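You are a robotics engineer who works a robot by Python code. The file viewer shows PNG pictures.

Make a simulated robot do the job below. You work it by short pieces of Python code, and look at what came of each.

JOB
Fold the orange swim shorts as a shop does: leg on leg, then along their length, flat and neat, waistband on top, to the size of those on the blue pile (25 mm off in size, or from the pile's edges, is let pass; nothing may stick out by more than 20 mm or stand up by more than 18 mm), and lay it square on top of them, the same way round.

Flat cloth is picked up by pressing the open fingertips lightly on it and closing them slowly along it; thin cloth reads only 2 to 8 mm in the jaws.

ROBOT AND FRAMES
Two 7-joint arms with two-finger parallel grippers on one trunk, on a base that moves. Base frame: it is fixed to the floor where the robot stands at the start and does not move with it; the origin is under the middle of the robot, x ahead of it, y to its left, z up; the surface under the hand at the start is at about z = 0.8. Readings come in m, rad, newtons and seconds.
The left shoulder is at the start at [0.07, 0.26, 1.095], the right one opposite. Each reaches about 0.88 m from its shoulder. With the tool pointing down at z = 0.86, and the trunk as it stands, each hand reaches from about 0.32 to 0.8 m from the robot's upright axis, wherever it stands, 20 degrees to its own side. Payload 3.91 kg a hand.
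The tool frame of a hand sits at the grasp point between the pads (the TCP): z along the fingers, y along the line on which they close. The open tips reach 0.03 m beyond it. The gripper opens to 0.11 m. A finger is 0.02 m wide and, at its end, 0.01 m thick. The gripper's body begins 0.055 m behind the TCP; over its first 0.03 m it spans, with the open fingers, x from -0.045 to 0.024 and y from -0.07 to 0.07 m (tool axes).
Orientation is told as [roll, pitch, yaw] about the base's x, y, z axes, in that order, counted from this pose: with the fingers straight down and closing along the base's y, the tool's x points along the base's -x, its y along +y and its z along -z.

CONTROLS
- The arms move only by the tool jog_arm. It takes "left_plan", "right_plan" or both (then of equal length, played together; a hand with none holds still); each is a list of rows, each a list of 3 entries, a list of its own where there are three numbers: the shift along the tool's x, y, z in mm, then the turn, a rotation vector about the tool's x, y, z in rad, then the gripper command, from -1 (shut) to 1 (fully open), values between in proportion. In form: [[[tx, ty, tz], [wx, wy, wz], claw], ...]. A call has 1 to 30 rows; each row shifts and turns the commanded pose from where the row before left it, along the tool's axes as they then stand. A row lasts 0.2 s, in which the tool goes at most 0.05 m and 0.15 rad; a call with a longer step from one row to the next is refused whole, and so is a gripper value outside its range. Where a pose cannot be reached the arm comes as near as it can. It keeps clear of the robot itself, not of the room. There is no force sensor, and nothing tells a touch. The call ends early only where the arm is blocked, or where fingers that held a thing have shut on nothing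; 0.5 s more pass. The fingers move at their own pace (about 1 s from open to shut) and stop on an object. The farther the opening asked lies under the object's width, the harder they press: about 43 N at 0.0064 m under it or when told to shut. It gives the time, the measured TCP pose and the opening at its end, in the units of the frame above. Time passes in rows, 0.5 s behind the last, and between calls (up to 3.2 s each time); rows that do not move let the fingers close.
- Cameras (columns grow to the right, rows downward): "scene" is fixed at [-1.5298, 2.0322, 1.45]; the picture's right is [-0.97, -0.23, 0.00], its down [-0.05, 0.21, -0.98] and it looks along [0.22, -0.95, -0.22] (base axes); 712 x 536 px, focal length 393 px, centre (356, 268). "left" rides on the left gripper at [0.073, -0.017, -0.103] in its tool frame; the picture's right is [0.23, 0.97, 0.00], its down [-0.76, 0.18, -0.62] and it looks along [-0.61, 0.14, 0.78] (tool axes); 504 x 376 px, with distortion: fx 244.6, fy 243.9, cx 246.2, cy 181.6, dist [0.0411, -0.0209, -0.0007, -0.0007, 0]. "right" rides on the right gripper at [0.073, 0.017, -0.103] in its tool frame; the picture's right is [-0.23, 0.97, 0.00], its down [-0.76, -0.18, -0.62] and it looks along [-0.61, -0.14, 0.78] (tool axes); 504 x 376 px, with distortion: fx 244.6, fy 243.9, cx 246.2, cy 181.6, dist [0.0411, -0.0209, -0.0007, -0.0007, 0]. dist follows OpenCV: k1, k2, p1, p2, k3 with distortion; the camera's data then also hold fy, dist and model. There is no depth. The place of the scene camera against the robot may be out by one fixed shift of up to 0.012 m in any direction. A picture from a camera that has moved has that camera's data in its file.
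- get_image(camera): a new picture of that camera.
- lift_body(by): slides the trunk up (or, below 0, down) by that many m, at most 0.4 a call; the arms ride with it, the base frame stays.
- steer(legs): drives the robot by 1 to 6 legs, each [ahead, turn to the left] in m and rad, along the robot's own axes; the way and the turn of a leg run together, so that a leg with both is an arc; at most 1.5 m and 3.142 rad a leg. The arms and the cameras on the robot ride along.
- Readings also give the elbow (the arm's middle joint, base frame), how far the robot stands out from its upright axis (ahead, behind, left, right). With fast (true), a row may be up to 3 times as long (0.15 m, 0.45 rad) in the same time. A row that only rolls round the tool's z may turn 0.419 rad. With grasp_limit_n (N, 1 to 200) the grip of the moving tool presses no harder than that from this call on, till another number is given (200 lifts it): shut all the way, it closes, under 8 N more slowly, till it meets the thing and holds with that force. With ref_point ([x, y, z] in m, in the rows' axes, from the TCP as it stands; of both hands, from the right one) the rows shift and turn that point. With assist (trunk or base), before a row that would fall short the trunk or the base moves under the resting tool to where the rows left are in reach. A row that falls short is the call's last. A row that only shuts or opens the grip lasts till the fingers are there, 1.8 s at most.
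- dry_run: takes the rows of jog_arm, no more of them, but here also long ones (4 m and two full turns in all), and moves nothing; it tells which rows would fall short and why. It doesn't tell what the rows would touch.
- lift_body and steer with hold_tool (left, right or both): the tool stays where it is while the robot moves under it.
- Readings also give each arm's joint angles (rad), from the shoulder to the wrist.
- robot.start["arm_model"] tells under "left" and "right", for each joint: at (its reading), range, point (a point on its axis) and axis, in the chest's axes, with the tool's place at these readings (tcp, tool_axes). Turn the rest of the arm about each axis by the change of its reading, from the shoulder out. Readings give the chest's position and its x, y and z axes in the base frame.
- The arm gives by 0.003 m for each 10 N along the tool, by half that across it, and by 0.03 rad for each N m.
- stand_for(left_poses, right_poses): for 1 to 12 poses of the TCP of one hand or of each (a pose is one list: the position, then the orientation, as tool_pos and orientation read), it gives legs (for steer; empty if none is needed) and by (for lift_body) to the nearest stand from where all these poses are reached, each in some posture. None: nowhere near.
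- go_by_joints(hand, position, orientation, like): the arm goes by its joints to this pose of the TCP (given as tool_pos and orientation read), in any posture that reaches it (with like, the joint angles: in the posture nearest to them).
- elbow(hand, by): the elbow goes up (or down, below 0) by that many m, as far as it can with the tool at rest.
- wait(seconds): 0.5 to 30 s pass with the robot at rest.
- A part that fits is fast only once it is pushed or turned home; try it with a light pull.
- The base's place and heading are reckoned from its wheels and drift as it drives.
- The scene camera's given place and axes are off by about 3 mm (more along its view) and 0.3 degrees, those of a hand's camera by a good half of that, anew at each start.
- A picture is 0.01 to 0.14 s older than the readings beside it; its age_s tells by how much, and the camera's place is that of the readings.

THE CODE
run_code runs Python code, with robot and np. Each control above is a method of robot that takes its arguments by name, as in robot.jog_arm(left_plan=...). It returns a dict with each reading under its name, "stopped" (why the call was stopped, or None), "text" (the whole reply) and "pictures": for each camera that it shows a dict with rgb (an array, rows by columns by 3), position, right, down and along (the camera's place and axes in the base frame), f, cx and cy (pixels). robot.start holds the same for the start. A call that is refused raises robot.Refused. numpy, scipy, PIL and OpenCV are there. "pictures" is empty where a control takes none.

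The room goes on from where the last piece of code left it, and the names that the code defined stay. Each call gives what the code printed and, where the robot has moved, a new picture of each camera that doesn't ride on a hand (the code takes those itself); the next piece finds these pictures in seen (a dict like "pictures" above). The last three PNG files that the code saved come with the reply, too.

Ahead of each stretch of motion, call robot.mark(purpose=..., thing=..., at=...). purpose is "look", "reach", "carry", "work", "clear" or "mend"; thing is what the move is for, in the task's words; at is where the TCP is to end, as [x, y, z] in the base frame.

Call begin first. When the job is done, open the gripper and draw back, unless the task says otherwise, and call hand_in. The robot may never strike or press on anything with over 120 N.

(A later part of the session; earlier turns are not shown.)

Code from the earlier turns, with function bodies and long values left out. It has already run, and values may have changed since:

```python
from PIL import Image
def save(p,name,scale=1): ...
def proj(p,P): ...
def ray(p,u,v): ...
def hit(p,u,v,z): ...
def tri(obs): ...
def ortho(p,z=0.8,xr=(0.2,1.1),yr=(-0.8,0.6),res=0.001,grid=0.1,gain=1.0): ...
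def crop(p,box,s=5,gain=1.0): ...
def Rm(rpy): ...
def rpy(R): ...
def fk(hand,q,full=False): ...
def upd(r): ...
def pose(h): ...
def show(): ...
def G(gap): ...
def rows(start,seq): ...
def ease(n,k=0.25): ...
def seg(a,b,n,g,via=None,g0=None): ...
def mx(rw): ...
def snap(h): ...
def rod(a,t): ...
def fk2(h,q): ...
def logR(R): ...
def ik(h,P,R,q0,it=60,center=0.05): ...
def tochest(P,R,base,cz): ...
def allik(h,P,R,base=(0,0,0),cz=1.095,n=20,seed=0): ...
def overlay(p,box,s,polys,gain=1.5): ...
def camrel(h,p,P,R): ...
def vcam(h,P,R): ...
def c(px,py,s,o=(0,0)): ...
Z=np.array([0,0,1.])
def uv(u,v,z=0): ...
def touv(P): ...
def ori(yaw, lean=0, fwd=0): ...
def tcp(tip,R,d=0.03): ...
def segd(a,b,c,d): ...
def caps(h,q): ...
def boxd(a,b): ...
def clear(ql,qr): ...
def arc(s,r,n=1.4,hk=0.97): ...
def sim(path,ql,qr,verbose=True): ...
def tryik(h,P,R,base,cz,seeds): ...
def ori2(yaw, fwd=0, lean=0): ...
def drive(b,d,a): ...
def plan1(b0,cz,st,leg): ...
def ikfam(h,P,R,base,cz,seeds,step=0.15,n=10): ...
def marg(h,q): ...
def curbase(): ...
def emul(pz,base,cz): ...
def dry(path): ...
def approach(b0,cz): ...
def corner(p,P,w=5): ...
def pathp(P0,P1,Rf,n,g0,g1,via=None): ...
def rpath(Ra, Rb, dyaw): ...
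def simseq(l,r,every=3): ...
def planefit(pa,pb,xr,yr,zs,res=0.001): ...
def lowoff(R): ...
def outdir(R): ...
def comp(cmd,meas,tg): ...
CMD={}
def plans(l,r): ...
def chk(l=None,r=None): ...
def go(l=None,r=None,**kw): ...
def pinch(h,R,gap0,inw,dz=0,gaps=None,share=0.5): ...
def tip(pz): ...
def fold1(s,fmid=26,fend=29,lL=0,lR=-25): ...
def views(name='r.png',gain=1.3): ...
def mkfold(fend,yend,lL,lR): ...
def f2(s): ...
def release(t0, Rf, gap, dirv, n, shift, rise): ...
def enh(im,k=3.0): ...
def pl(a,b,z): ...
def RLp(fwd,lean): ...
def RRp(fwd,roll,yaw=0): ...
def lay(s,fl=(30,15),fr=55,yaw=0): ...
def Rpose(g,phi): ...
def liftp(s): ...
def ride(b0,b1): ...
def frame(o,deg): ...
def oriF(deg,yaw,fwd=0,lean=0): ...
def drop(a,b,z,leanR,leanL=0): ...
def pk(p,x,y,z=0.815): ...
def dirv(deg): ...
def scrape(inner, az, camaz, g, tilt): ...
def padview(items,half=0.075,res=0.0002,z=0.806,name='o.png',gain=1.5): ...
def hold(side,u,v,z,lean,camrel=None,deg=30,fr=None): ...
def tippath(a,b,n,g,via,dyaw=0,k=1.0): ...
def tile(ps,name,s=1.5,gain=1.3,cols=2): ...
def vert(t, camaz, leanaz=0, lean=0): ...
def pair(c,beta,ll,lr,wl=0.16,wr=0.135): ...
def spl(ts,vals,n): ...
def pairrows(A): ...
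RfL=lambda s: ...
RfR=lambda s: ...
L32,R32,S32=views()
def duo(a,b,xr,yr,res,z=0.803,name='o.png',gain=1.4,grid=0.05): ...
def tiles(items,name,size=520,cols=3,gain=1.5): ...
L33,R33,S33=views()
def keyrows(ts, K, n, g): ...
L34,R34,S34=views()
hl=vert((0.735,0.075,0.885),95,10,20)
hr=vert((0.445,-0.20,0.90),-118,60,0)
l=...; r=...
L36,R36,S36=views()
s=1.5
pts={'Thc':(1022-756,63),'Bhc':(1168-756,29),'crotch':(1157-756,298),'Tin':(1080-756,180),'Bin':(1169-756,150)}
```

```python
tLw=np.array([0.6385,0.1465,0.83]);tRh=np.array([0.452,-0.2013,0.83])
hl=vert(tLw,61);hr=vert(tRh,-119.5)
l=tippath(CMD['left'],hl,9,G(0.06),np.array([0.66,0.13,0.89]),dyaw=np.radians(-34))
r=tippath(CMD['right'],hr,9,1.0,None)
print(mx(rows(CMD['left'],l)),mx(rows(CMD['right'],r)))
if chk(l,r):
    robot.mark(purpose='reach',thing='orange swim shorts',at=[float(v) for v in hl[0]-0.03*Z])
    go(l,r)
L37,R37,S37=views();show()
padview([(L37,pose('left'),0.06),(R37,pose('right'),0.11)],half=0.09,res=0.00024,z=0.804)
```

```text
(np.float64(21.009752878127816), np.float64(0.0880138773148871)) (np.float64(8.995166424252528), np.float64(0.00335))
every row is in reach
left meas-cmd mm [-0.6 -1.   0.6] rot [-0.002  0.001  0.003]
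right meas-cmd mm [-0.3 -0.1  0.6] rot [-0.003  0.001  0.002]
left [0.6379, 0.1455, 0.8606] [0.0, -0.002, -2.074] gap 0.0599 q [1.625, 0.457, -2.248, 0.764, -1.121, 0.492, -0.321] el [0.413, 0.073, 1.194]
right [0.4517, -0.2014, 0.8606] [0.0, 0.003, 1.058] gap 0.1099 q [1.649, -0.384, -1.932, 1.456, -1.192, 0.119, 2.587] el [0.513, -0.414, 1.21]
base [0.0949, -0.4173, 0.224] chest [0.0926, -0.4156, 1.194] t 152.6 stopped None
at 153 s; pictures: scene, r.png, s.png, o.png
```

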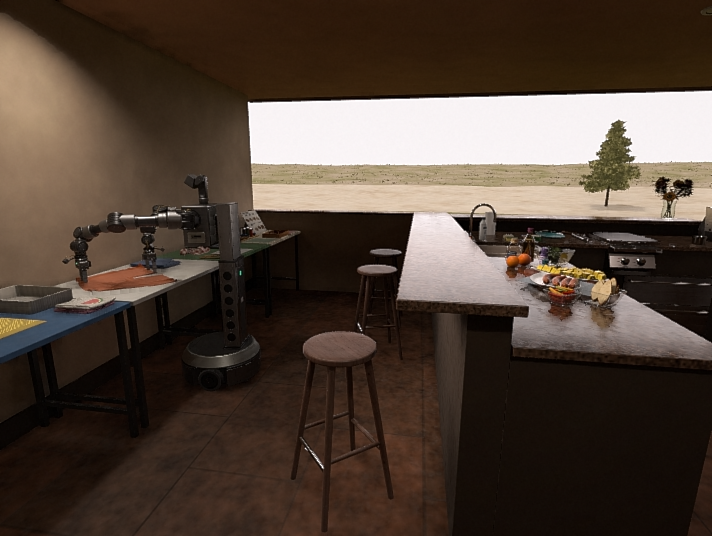

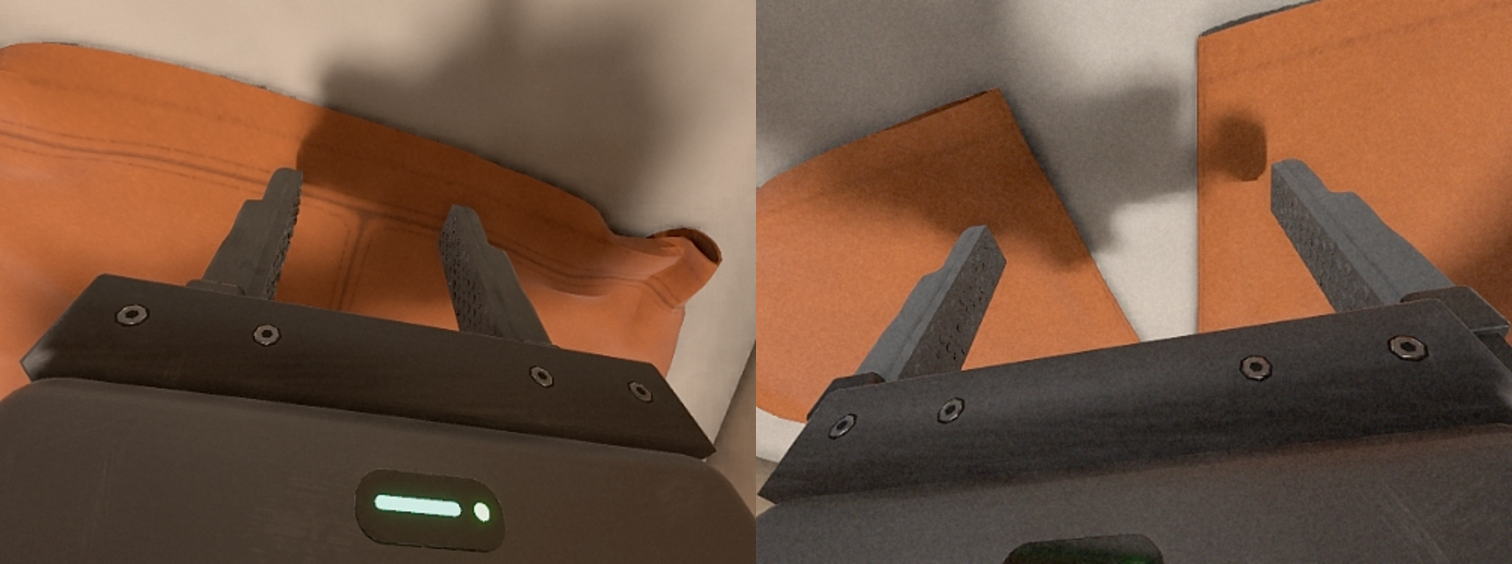

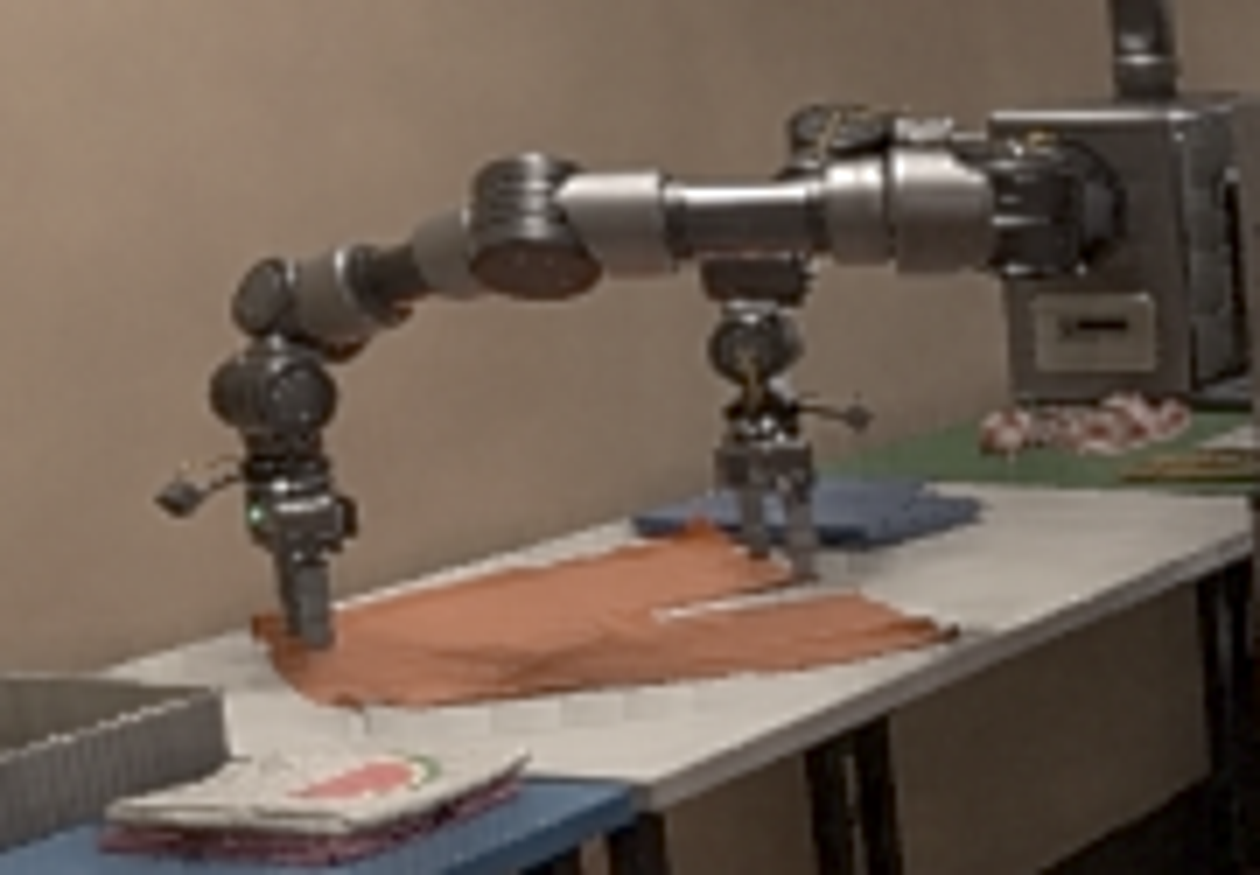

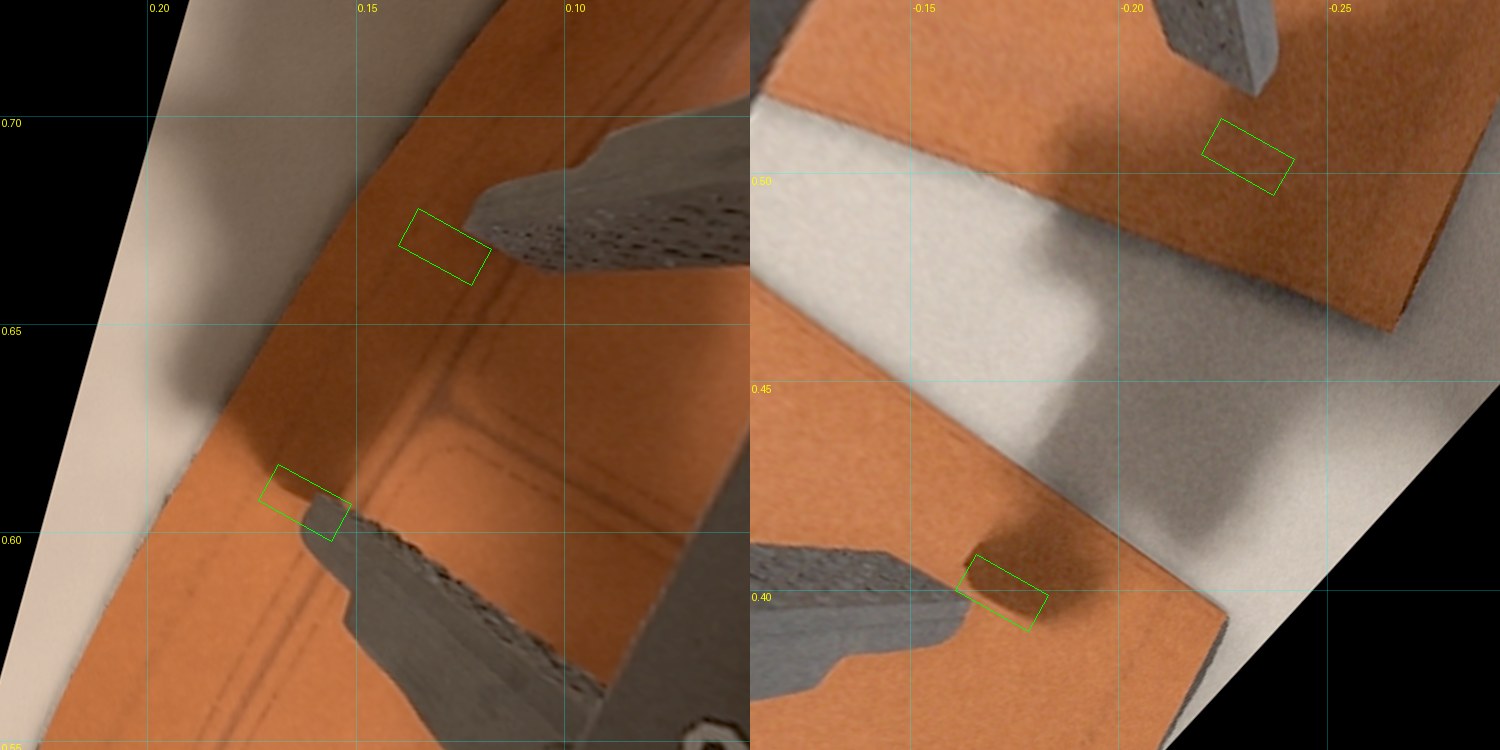

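```python
tLw=np.array([0.6425,0.1428,0.8003]);tRh=np.array([0.4548,-0.2029,0.8003])
l=seg(CMD['left'],vert(tLw,58.5),6,G(0.06),via=tcp(tLw+0.02*Z,CMD['left'][1]))
r=seg(CMD['right'],vert(tRh,-119.5),6,1.0,via=tcp(tRh+0.02*Z,CMD['right'][1]))
if chk(l,r):go(l,r)
L38,R38,S38=views();show()
padview([(L38,pose('left'),0.06),(R38,pose('right'),0.11)],half=0.075,res=0.0002,z=0.803)
crop(L37,(390,120,504,230),10,1.9).save('a.png')
```

```text
every row is in reach
left meas-cmd mm [-0.9 -1.   3.5] rot [ 0.002 -0.005  0.004]
right meas-cmd mm [0.1 0.  2.2] rot [0.    0.    0.002]
left [0.6416, 0.1418, 0.8338] [0.003, 0.004, -2.117] gap 0.0599 q [1.56, 0.424, -2.267, 0.702, -1.061, 0.506, -0.354] el [0.419, 0.063, 1.174]
right [0.4549, -0.2029, 0.8325] [0.0, 0.0, 1.058] gap 0.1099 q [1.593, -0.394, -1.995, 1.412, -1.147, 0.087, 2.557] el [0.511, -0.411, 1.192]
base [0.0949, -0.4173, 0.224] chest [0.092, -0.4162, 1.1973] t 154.3 stopped None
at 154 s; pictures: scene, s.png, o.png, a.png
```

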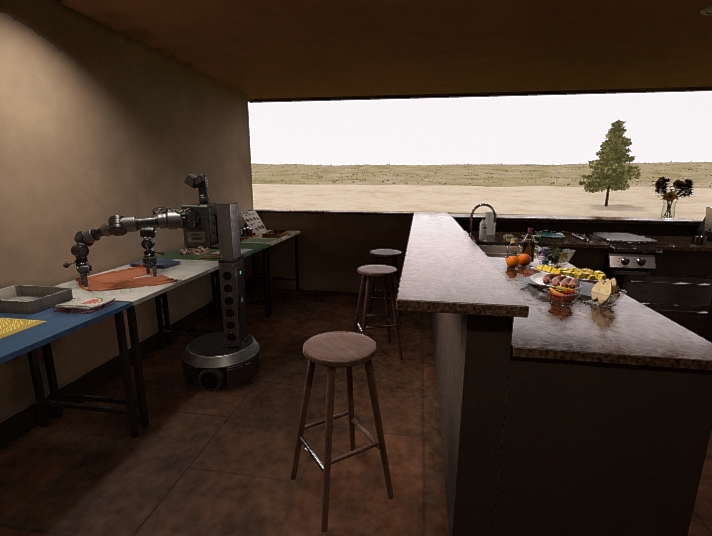

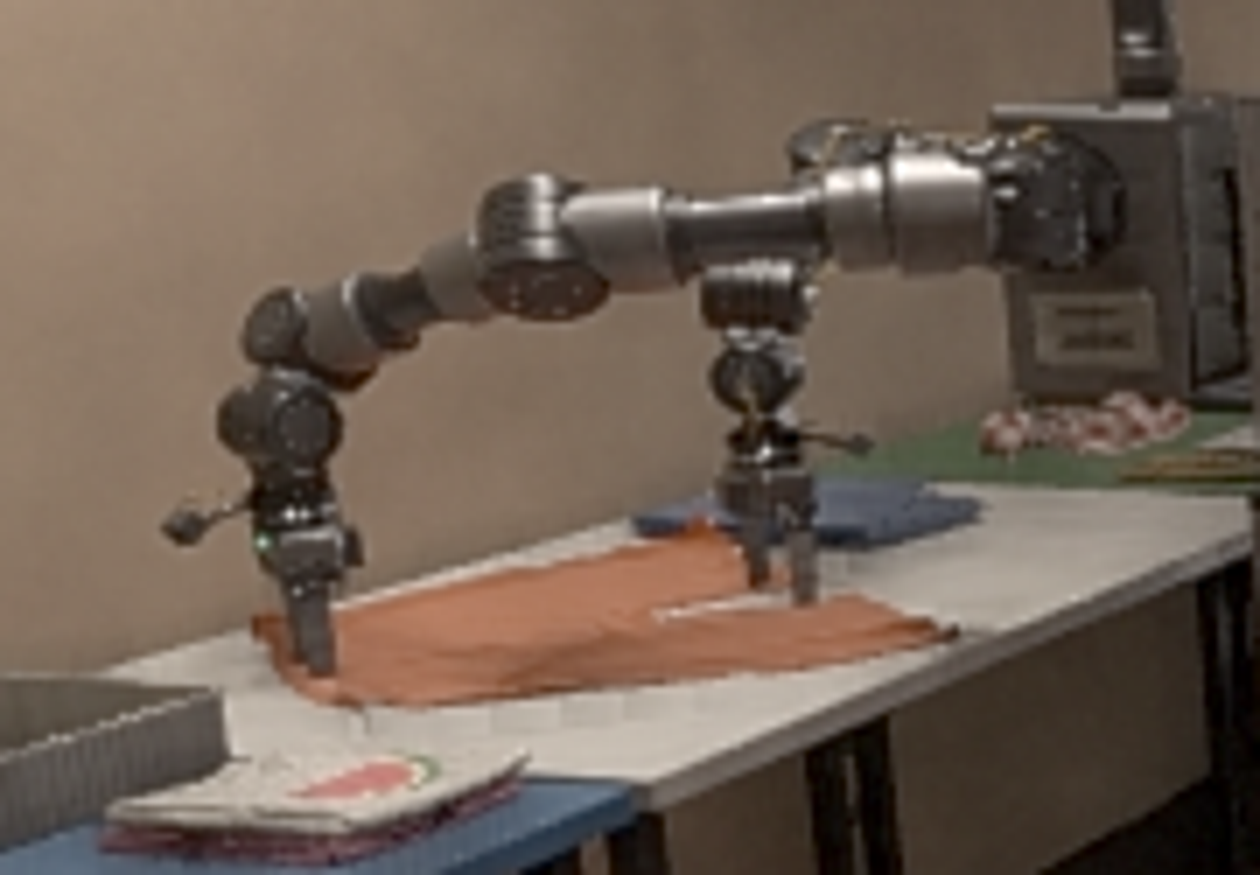

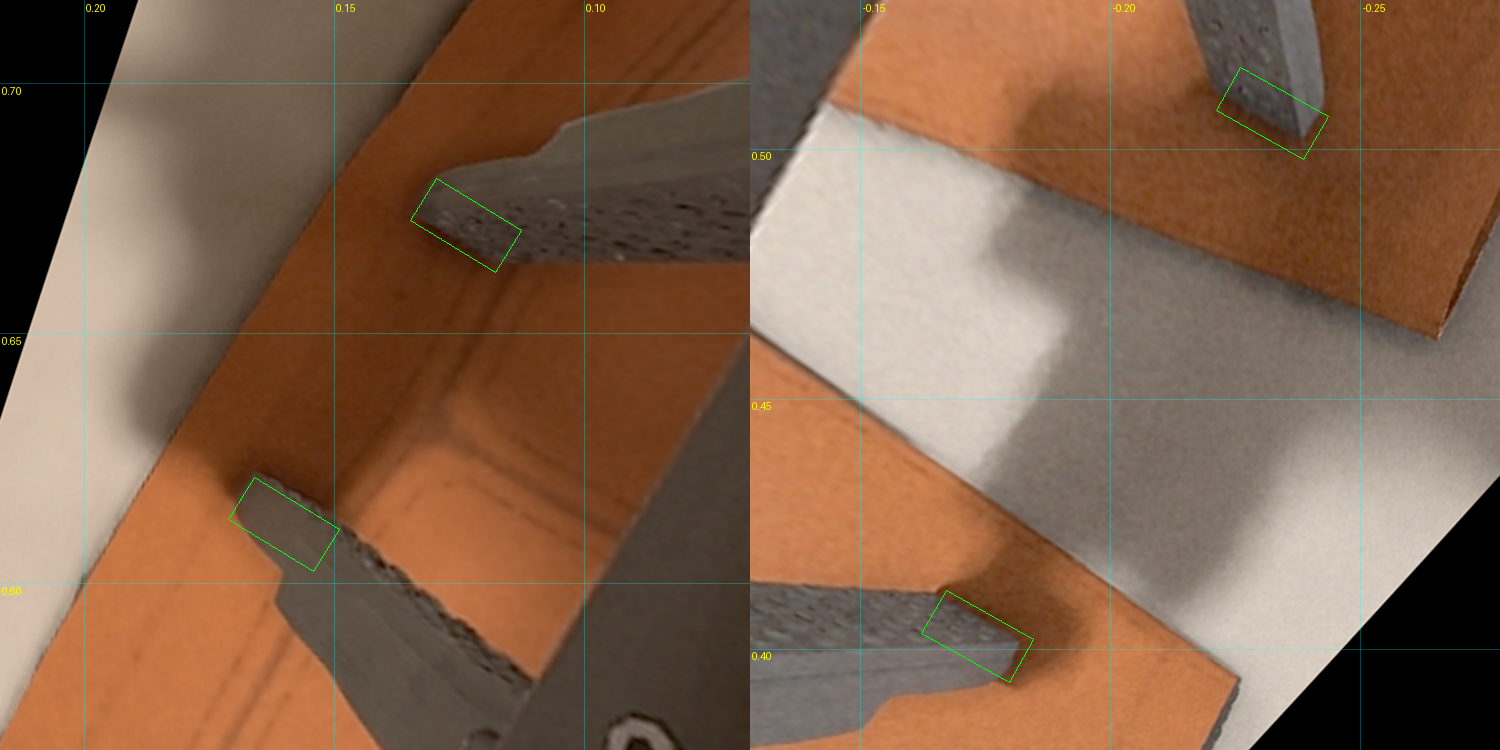

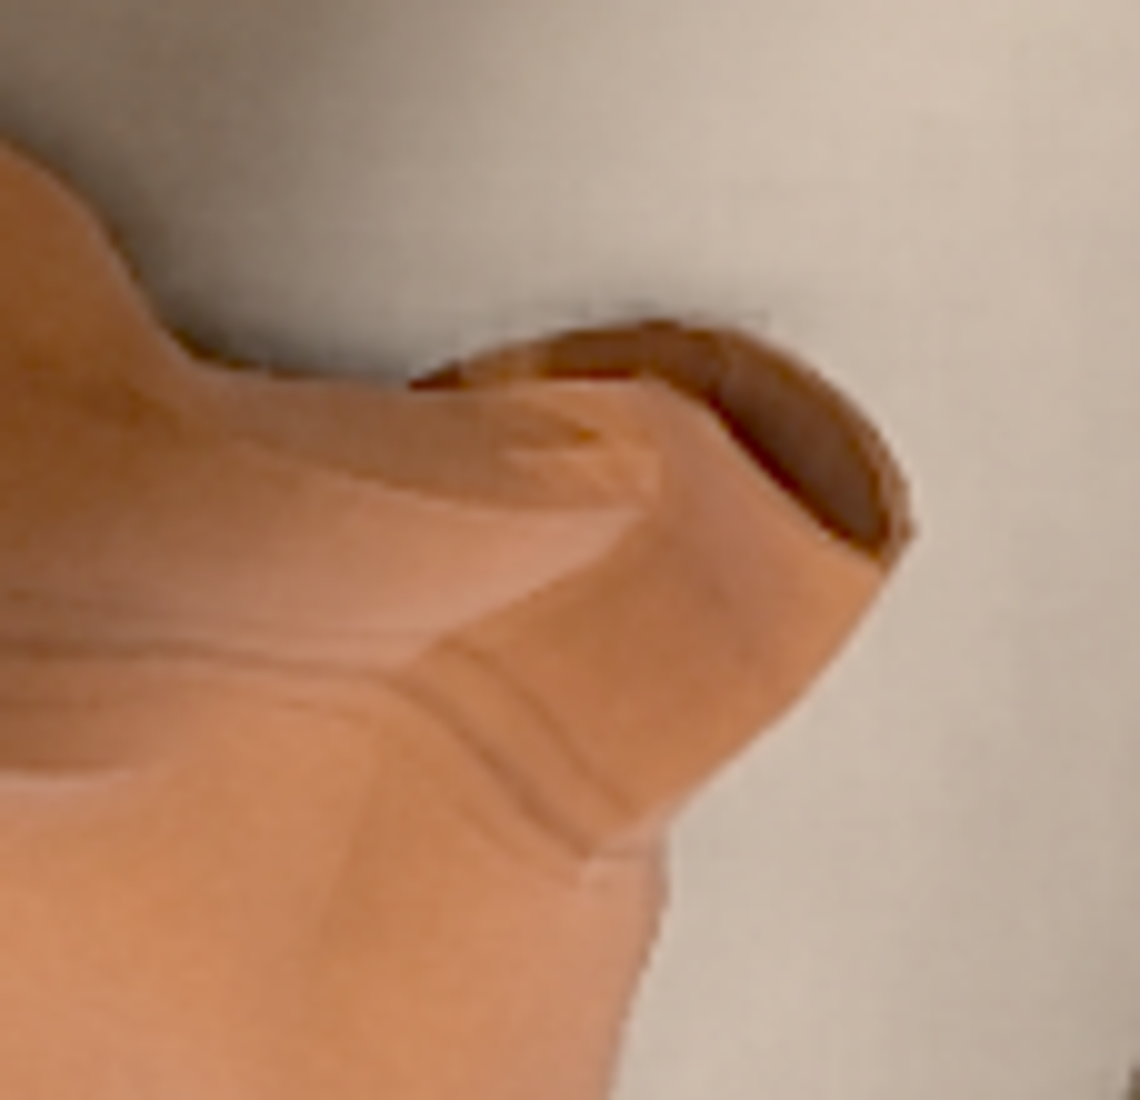

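```python
gl_=list(np.linspace(0.06,0.013,12)[1:])+[0,0,0];gr_=list(np.linspace(0.11,0.013,12)[1:])+[0,0,0]
l=[(*CMD['left'],G(g)) for g in gl_];r=[(*CMD['right'],G(g)) for g in gr_]
robot.mark(purpose='work',thing='orange swim shorts',at=[float(v) for v in CMD['left'][0]])
go(l,r)
L39,R39,S39=views();show()
tiles([(L39,255,110,100),(R39,245,110,100)],'a.png',750,2,1.7)
```

```text
left meas-cmd mm [-1.4 -1.4  3.4] rot [ 0.004 -0.     0.006]
right meas-cmd mm [-0.5 -0.3  2.4] rot [ 0.003 -0.005  0.   ]
left [0.6411, 0.1414, 0.8337] [-0.002, 0.004, -2.115] gap 0.0084 q [1.56, 0.421, -2.269, 0.696, -1.068, 0.508, -0.356] el [0.42, 0.062, 1.173]
right [0.4543, -0.2032, 0.8327] [-0.003, -0.005, 1.056] gap 0.0024 q [1.59, -0.391, -1.99, 1.419, -1.152, 0.075, 2.564] el [0.512, -0.412, 1.191]
base [0.0949, -0.4173, 0.224] chest [0.092, -0.4163, 1.1971] t 164.9 stopped None
at 165 s; pictures: scene, r.png, s.png, a.png
```

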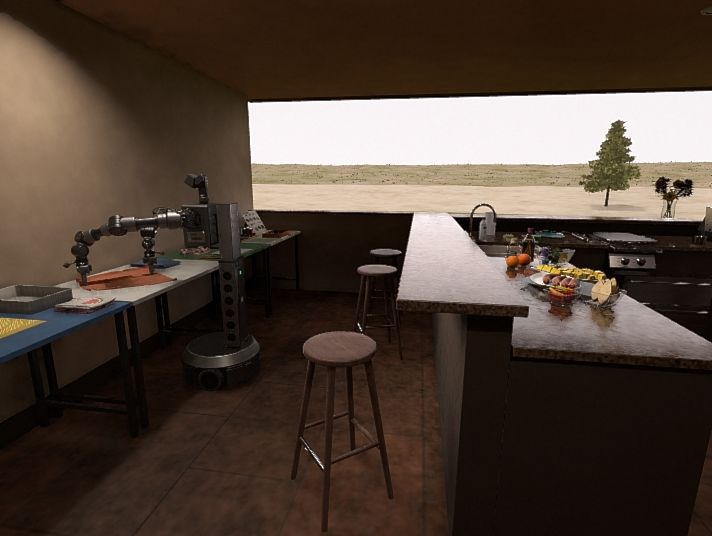

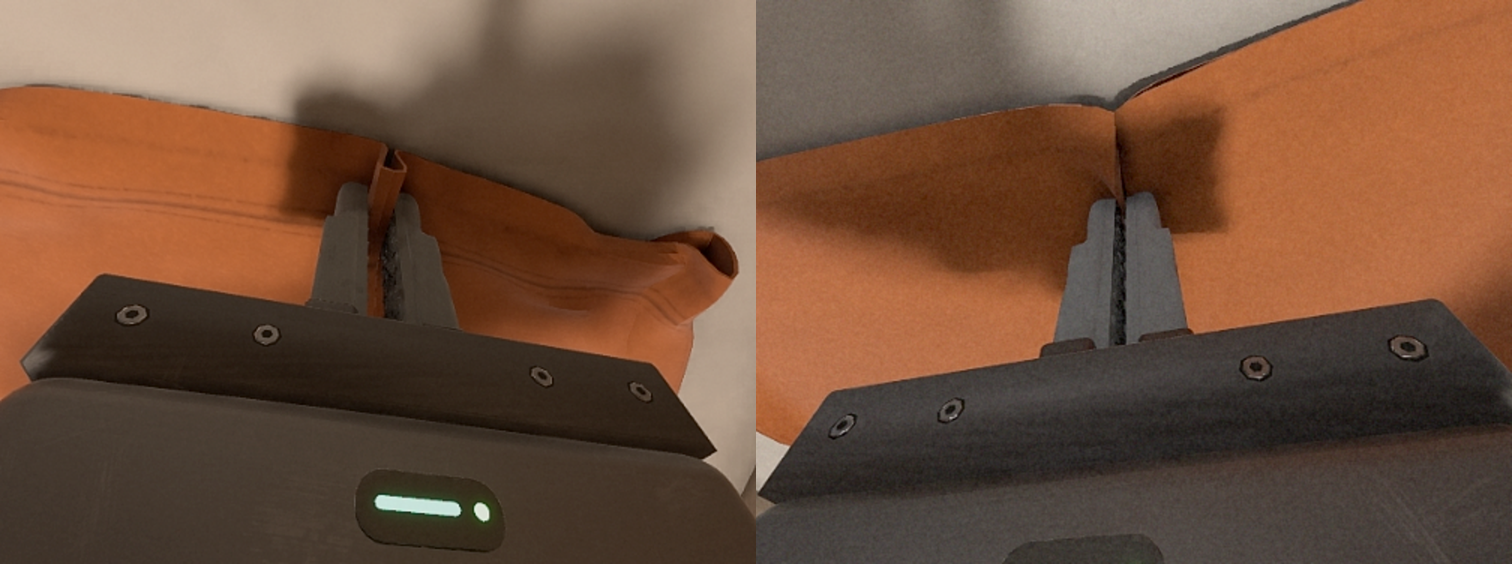

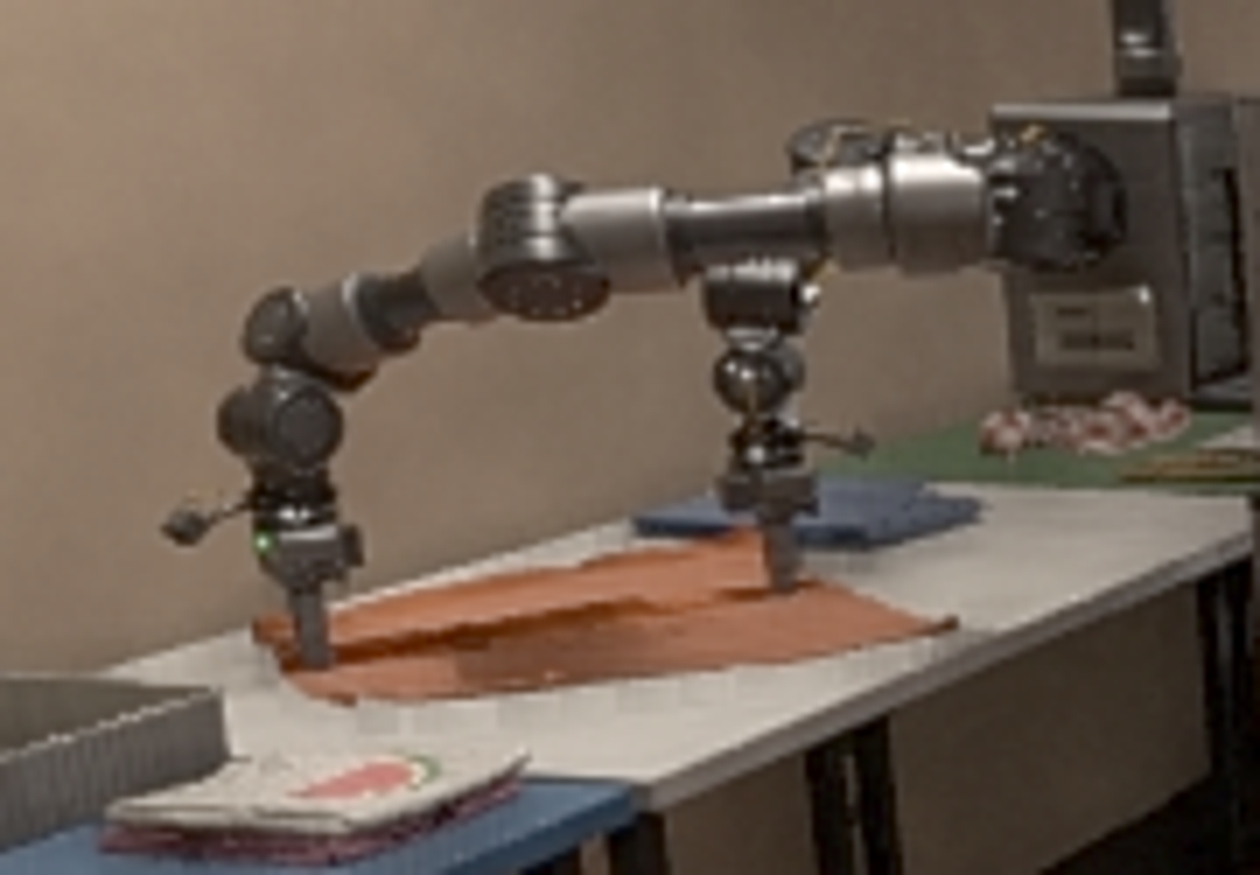

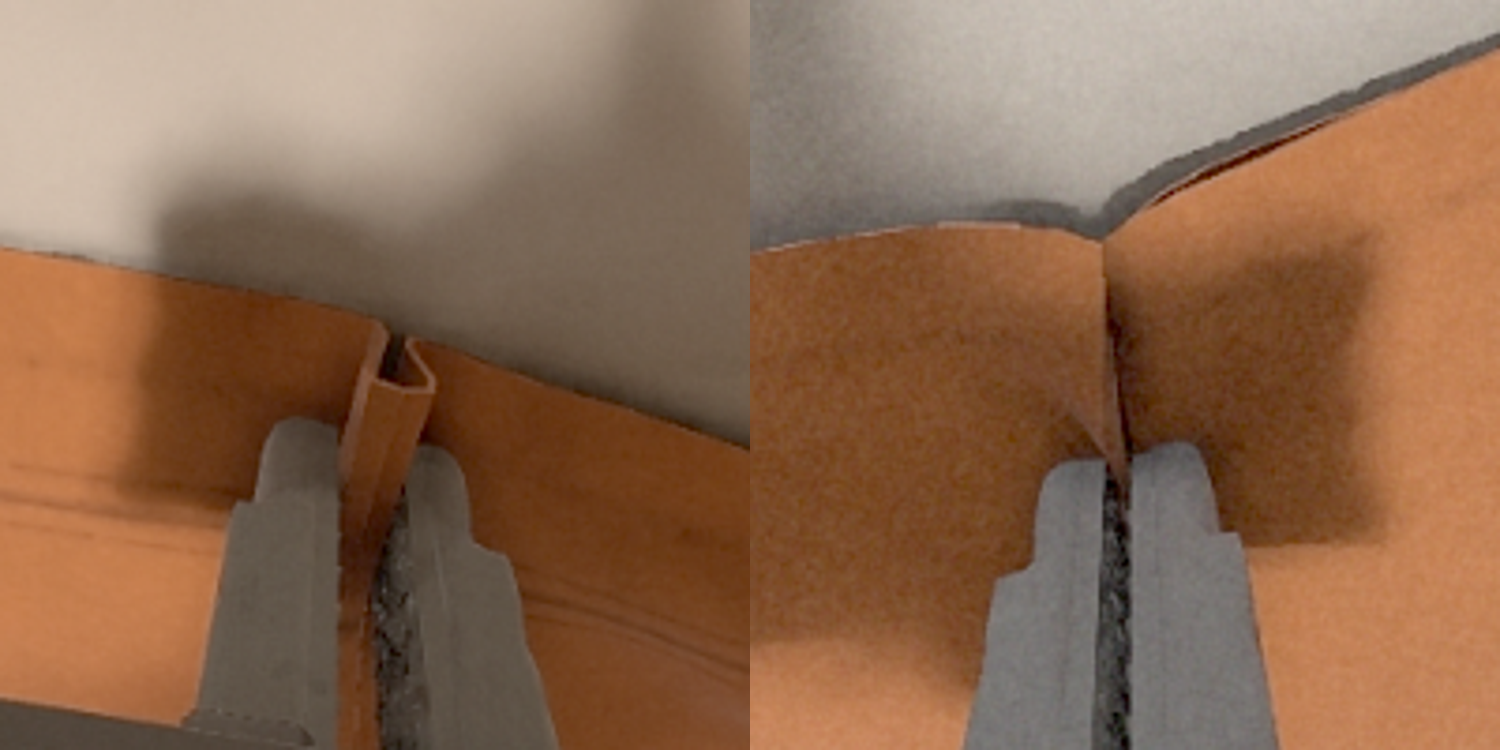

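```python
crop(R39,(170,45,330,175),9,2.0).save('a.png')
a=ortho(R38,0.803,(0.33,0.6),(-0.36,-0.1),0.00035,0.025,1.8);b=ortho(R39,0.803,(0.33,0.6),(-0.36,-0.1),0.00035,0.025,1.8)
im=Image.new('RGB',(a.width*2,a.height));im.paste(a,(0,0));im.paste(b,(a.width,0));im.save('o.png')
im=Image.new('RGB',(1440,1000));im.paste(crop(S38,(70,255,190,297),12,1.6),(0,0));im.paste(crop(S39,(70,255,190,297),12,1.6),(0,500));im.save('b.png')
```

```text
at 165 s; pictures: a.png, o.png, b.png
```

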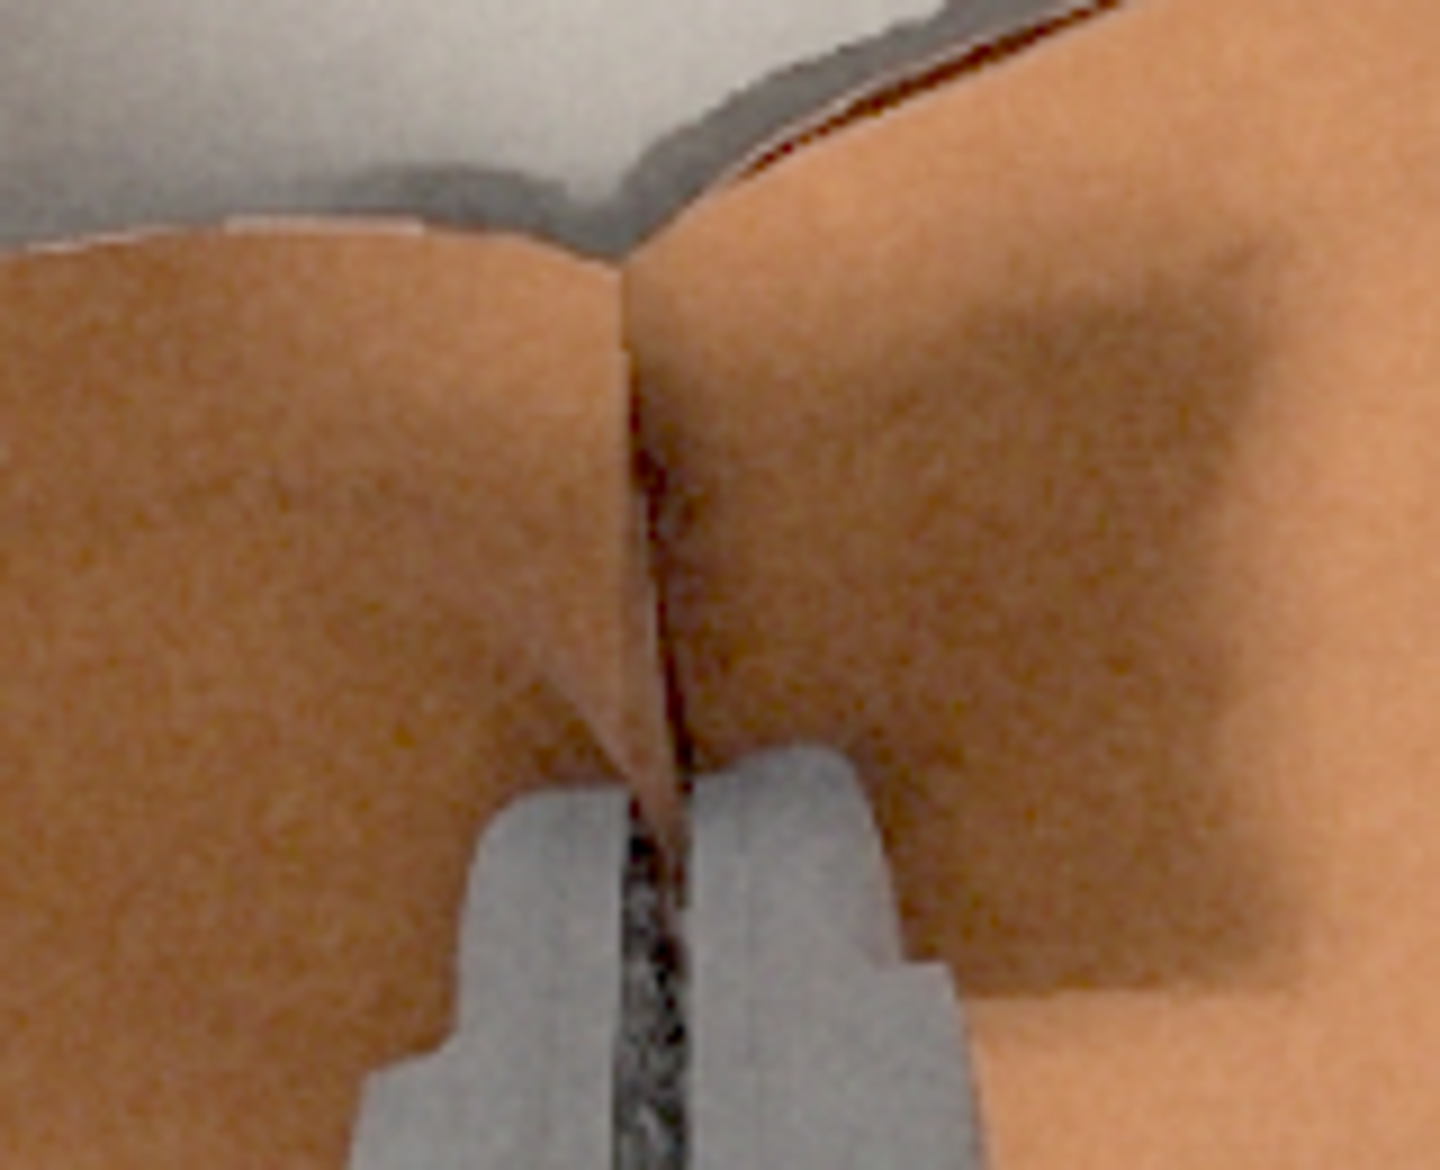

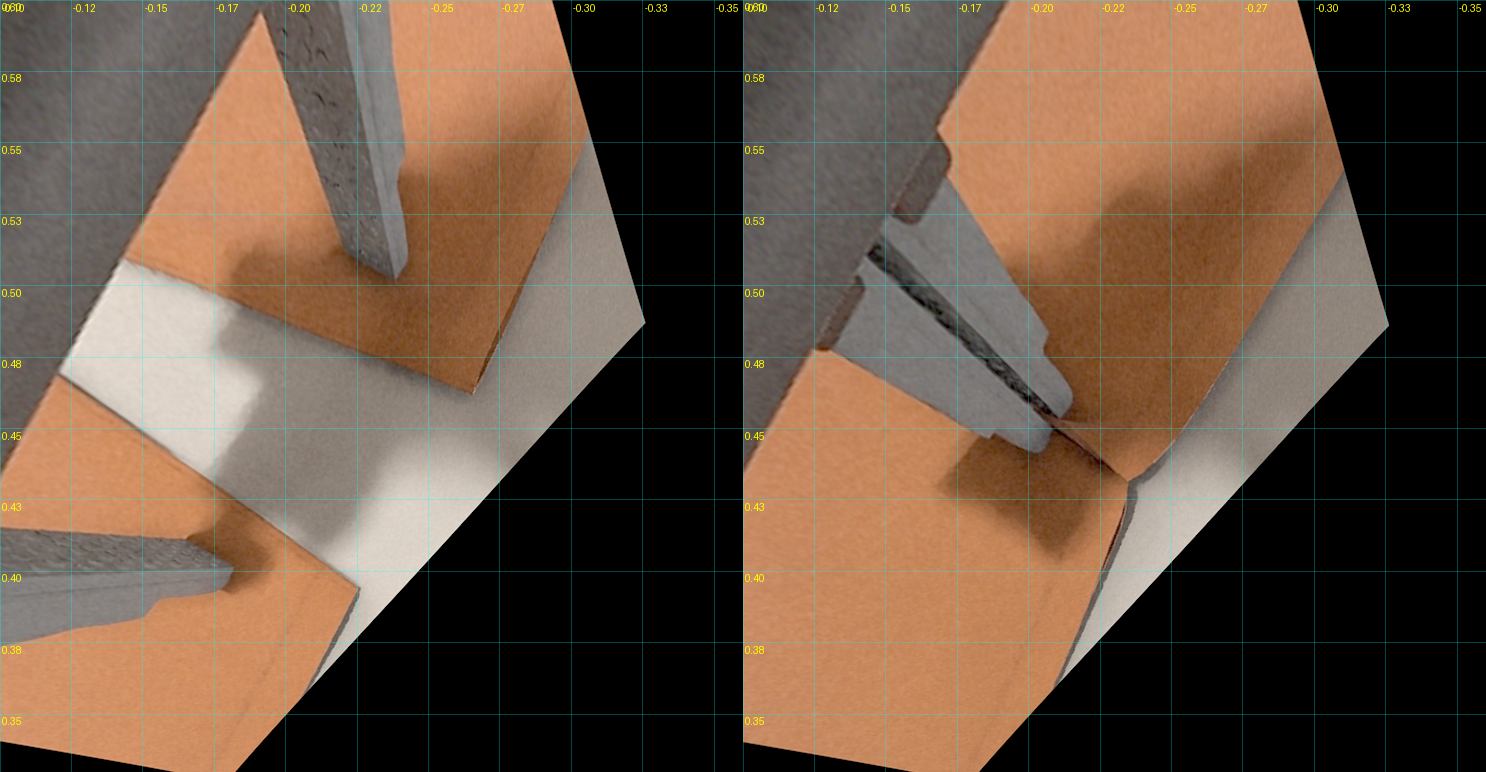

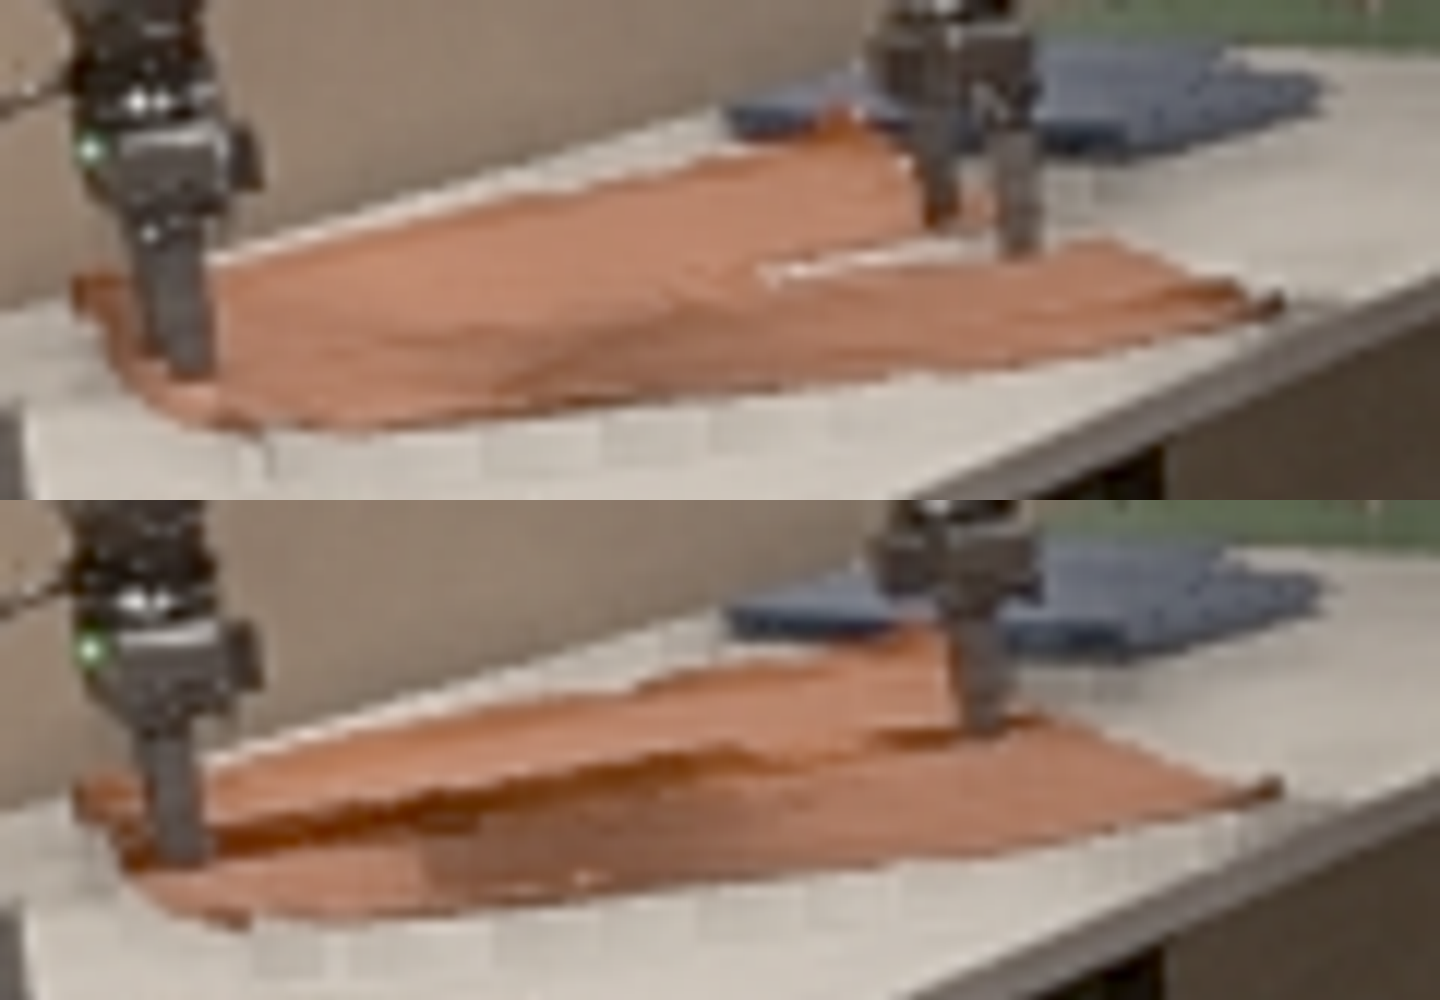

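```python
l=seg(CMD['left'],(CMD['left'][0]+0.033*Z,CMD['left'][1]),4,-1);r=seg(CMD['right'],(CMD['right'][0]+0.033*Z,CMD['right'][1]),4,-1)
go(l,r)
L40,R40,S40=views();show()
tiles([(L40,255,110,100),(R40,245,110,100)],'a.png',750,2,1.7)
```

```text
left meas-cmd mm [-0.8 -1.4  0.5] rot [0.001 0.002 0.006]
right meas-cmd mm [ 0.6 -0.2  0.3] rot [ 0.002 -0.003  0.   ]
left [0.6417, 0.1414, 0.8638] [-0.002, 0.0, -2.115] gap 0.0084 q [1.6, 0.445, -2.18, 0.716, -1.175, 0.456, -0.414] el [0.416, 0.068, 1.191]
right [0.4554, -0.2031, 0.8636] [-0.002, -0.003, 1.056] gap 0.0024 q [1.648, -0.375, -1.934, 1.463, -1.189, 0.108, 2.587] el [0.515, -0.416, 1.213]
base [0.0949, -0.4173, 0.224] chest [0.0931, -0.4153, 1.1979] t 166.3 stopped None
at 166 s; pictures: scene, r.png, s.png, a.png
```

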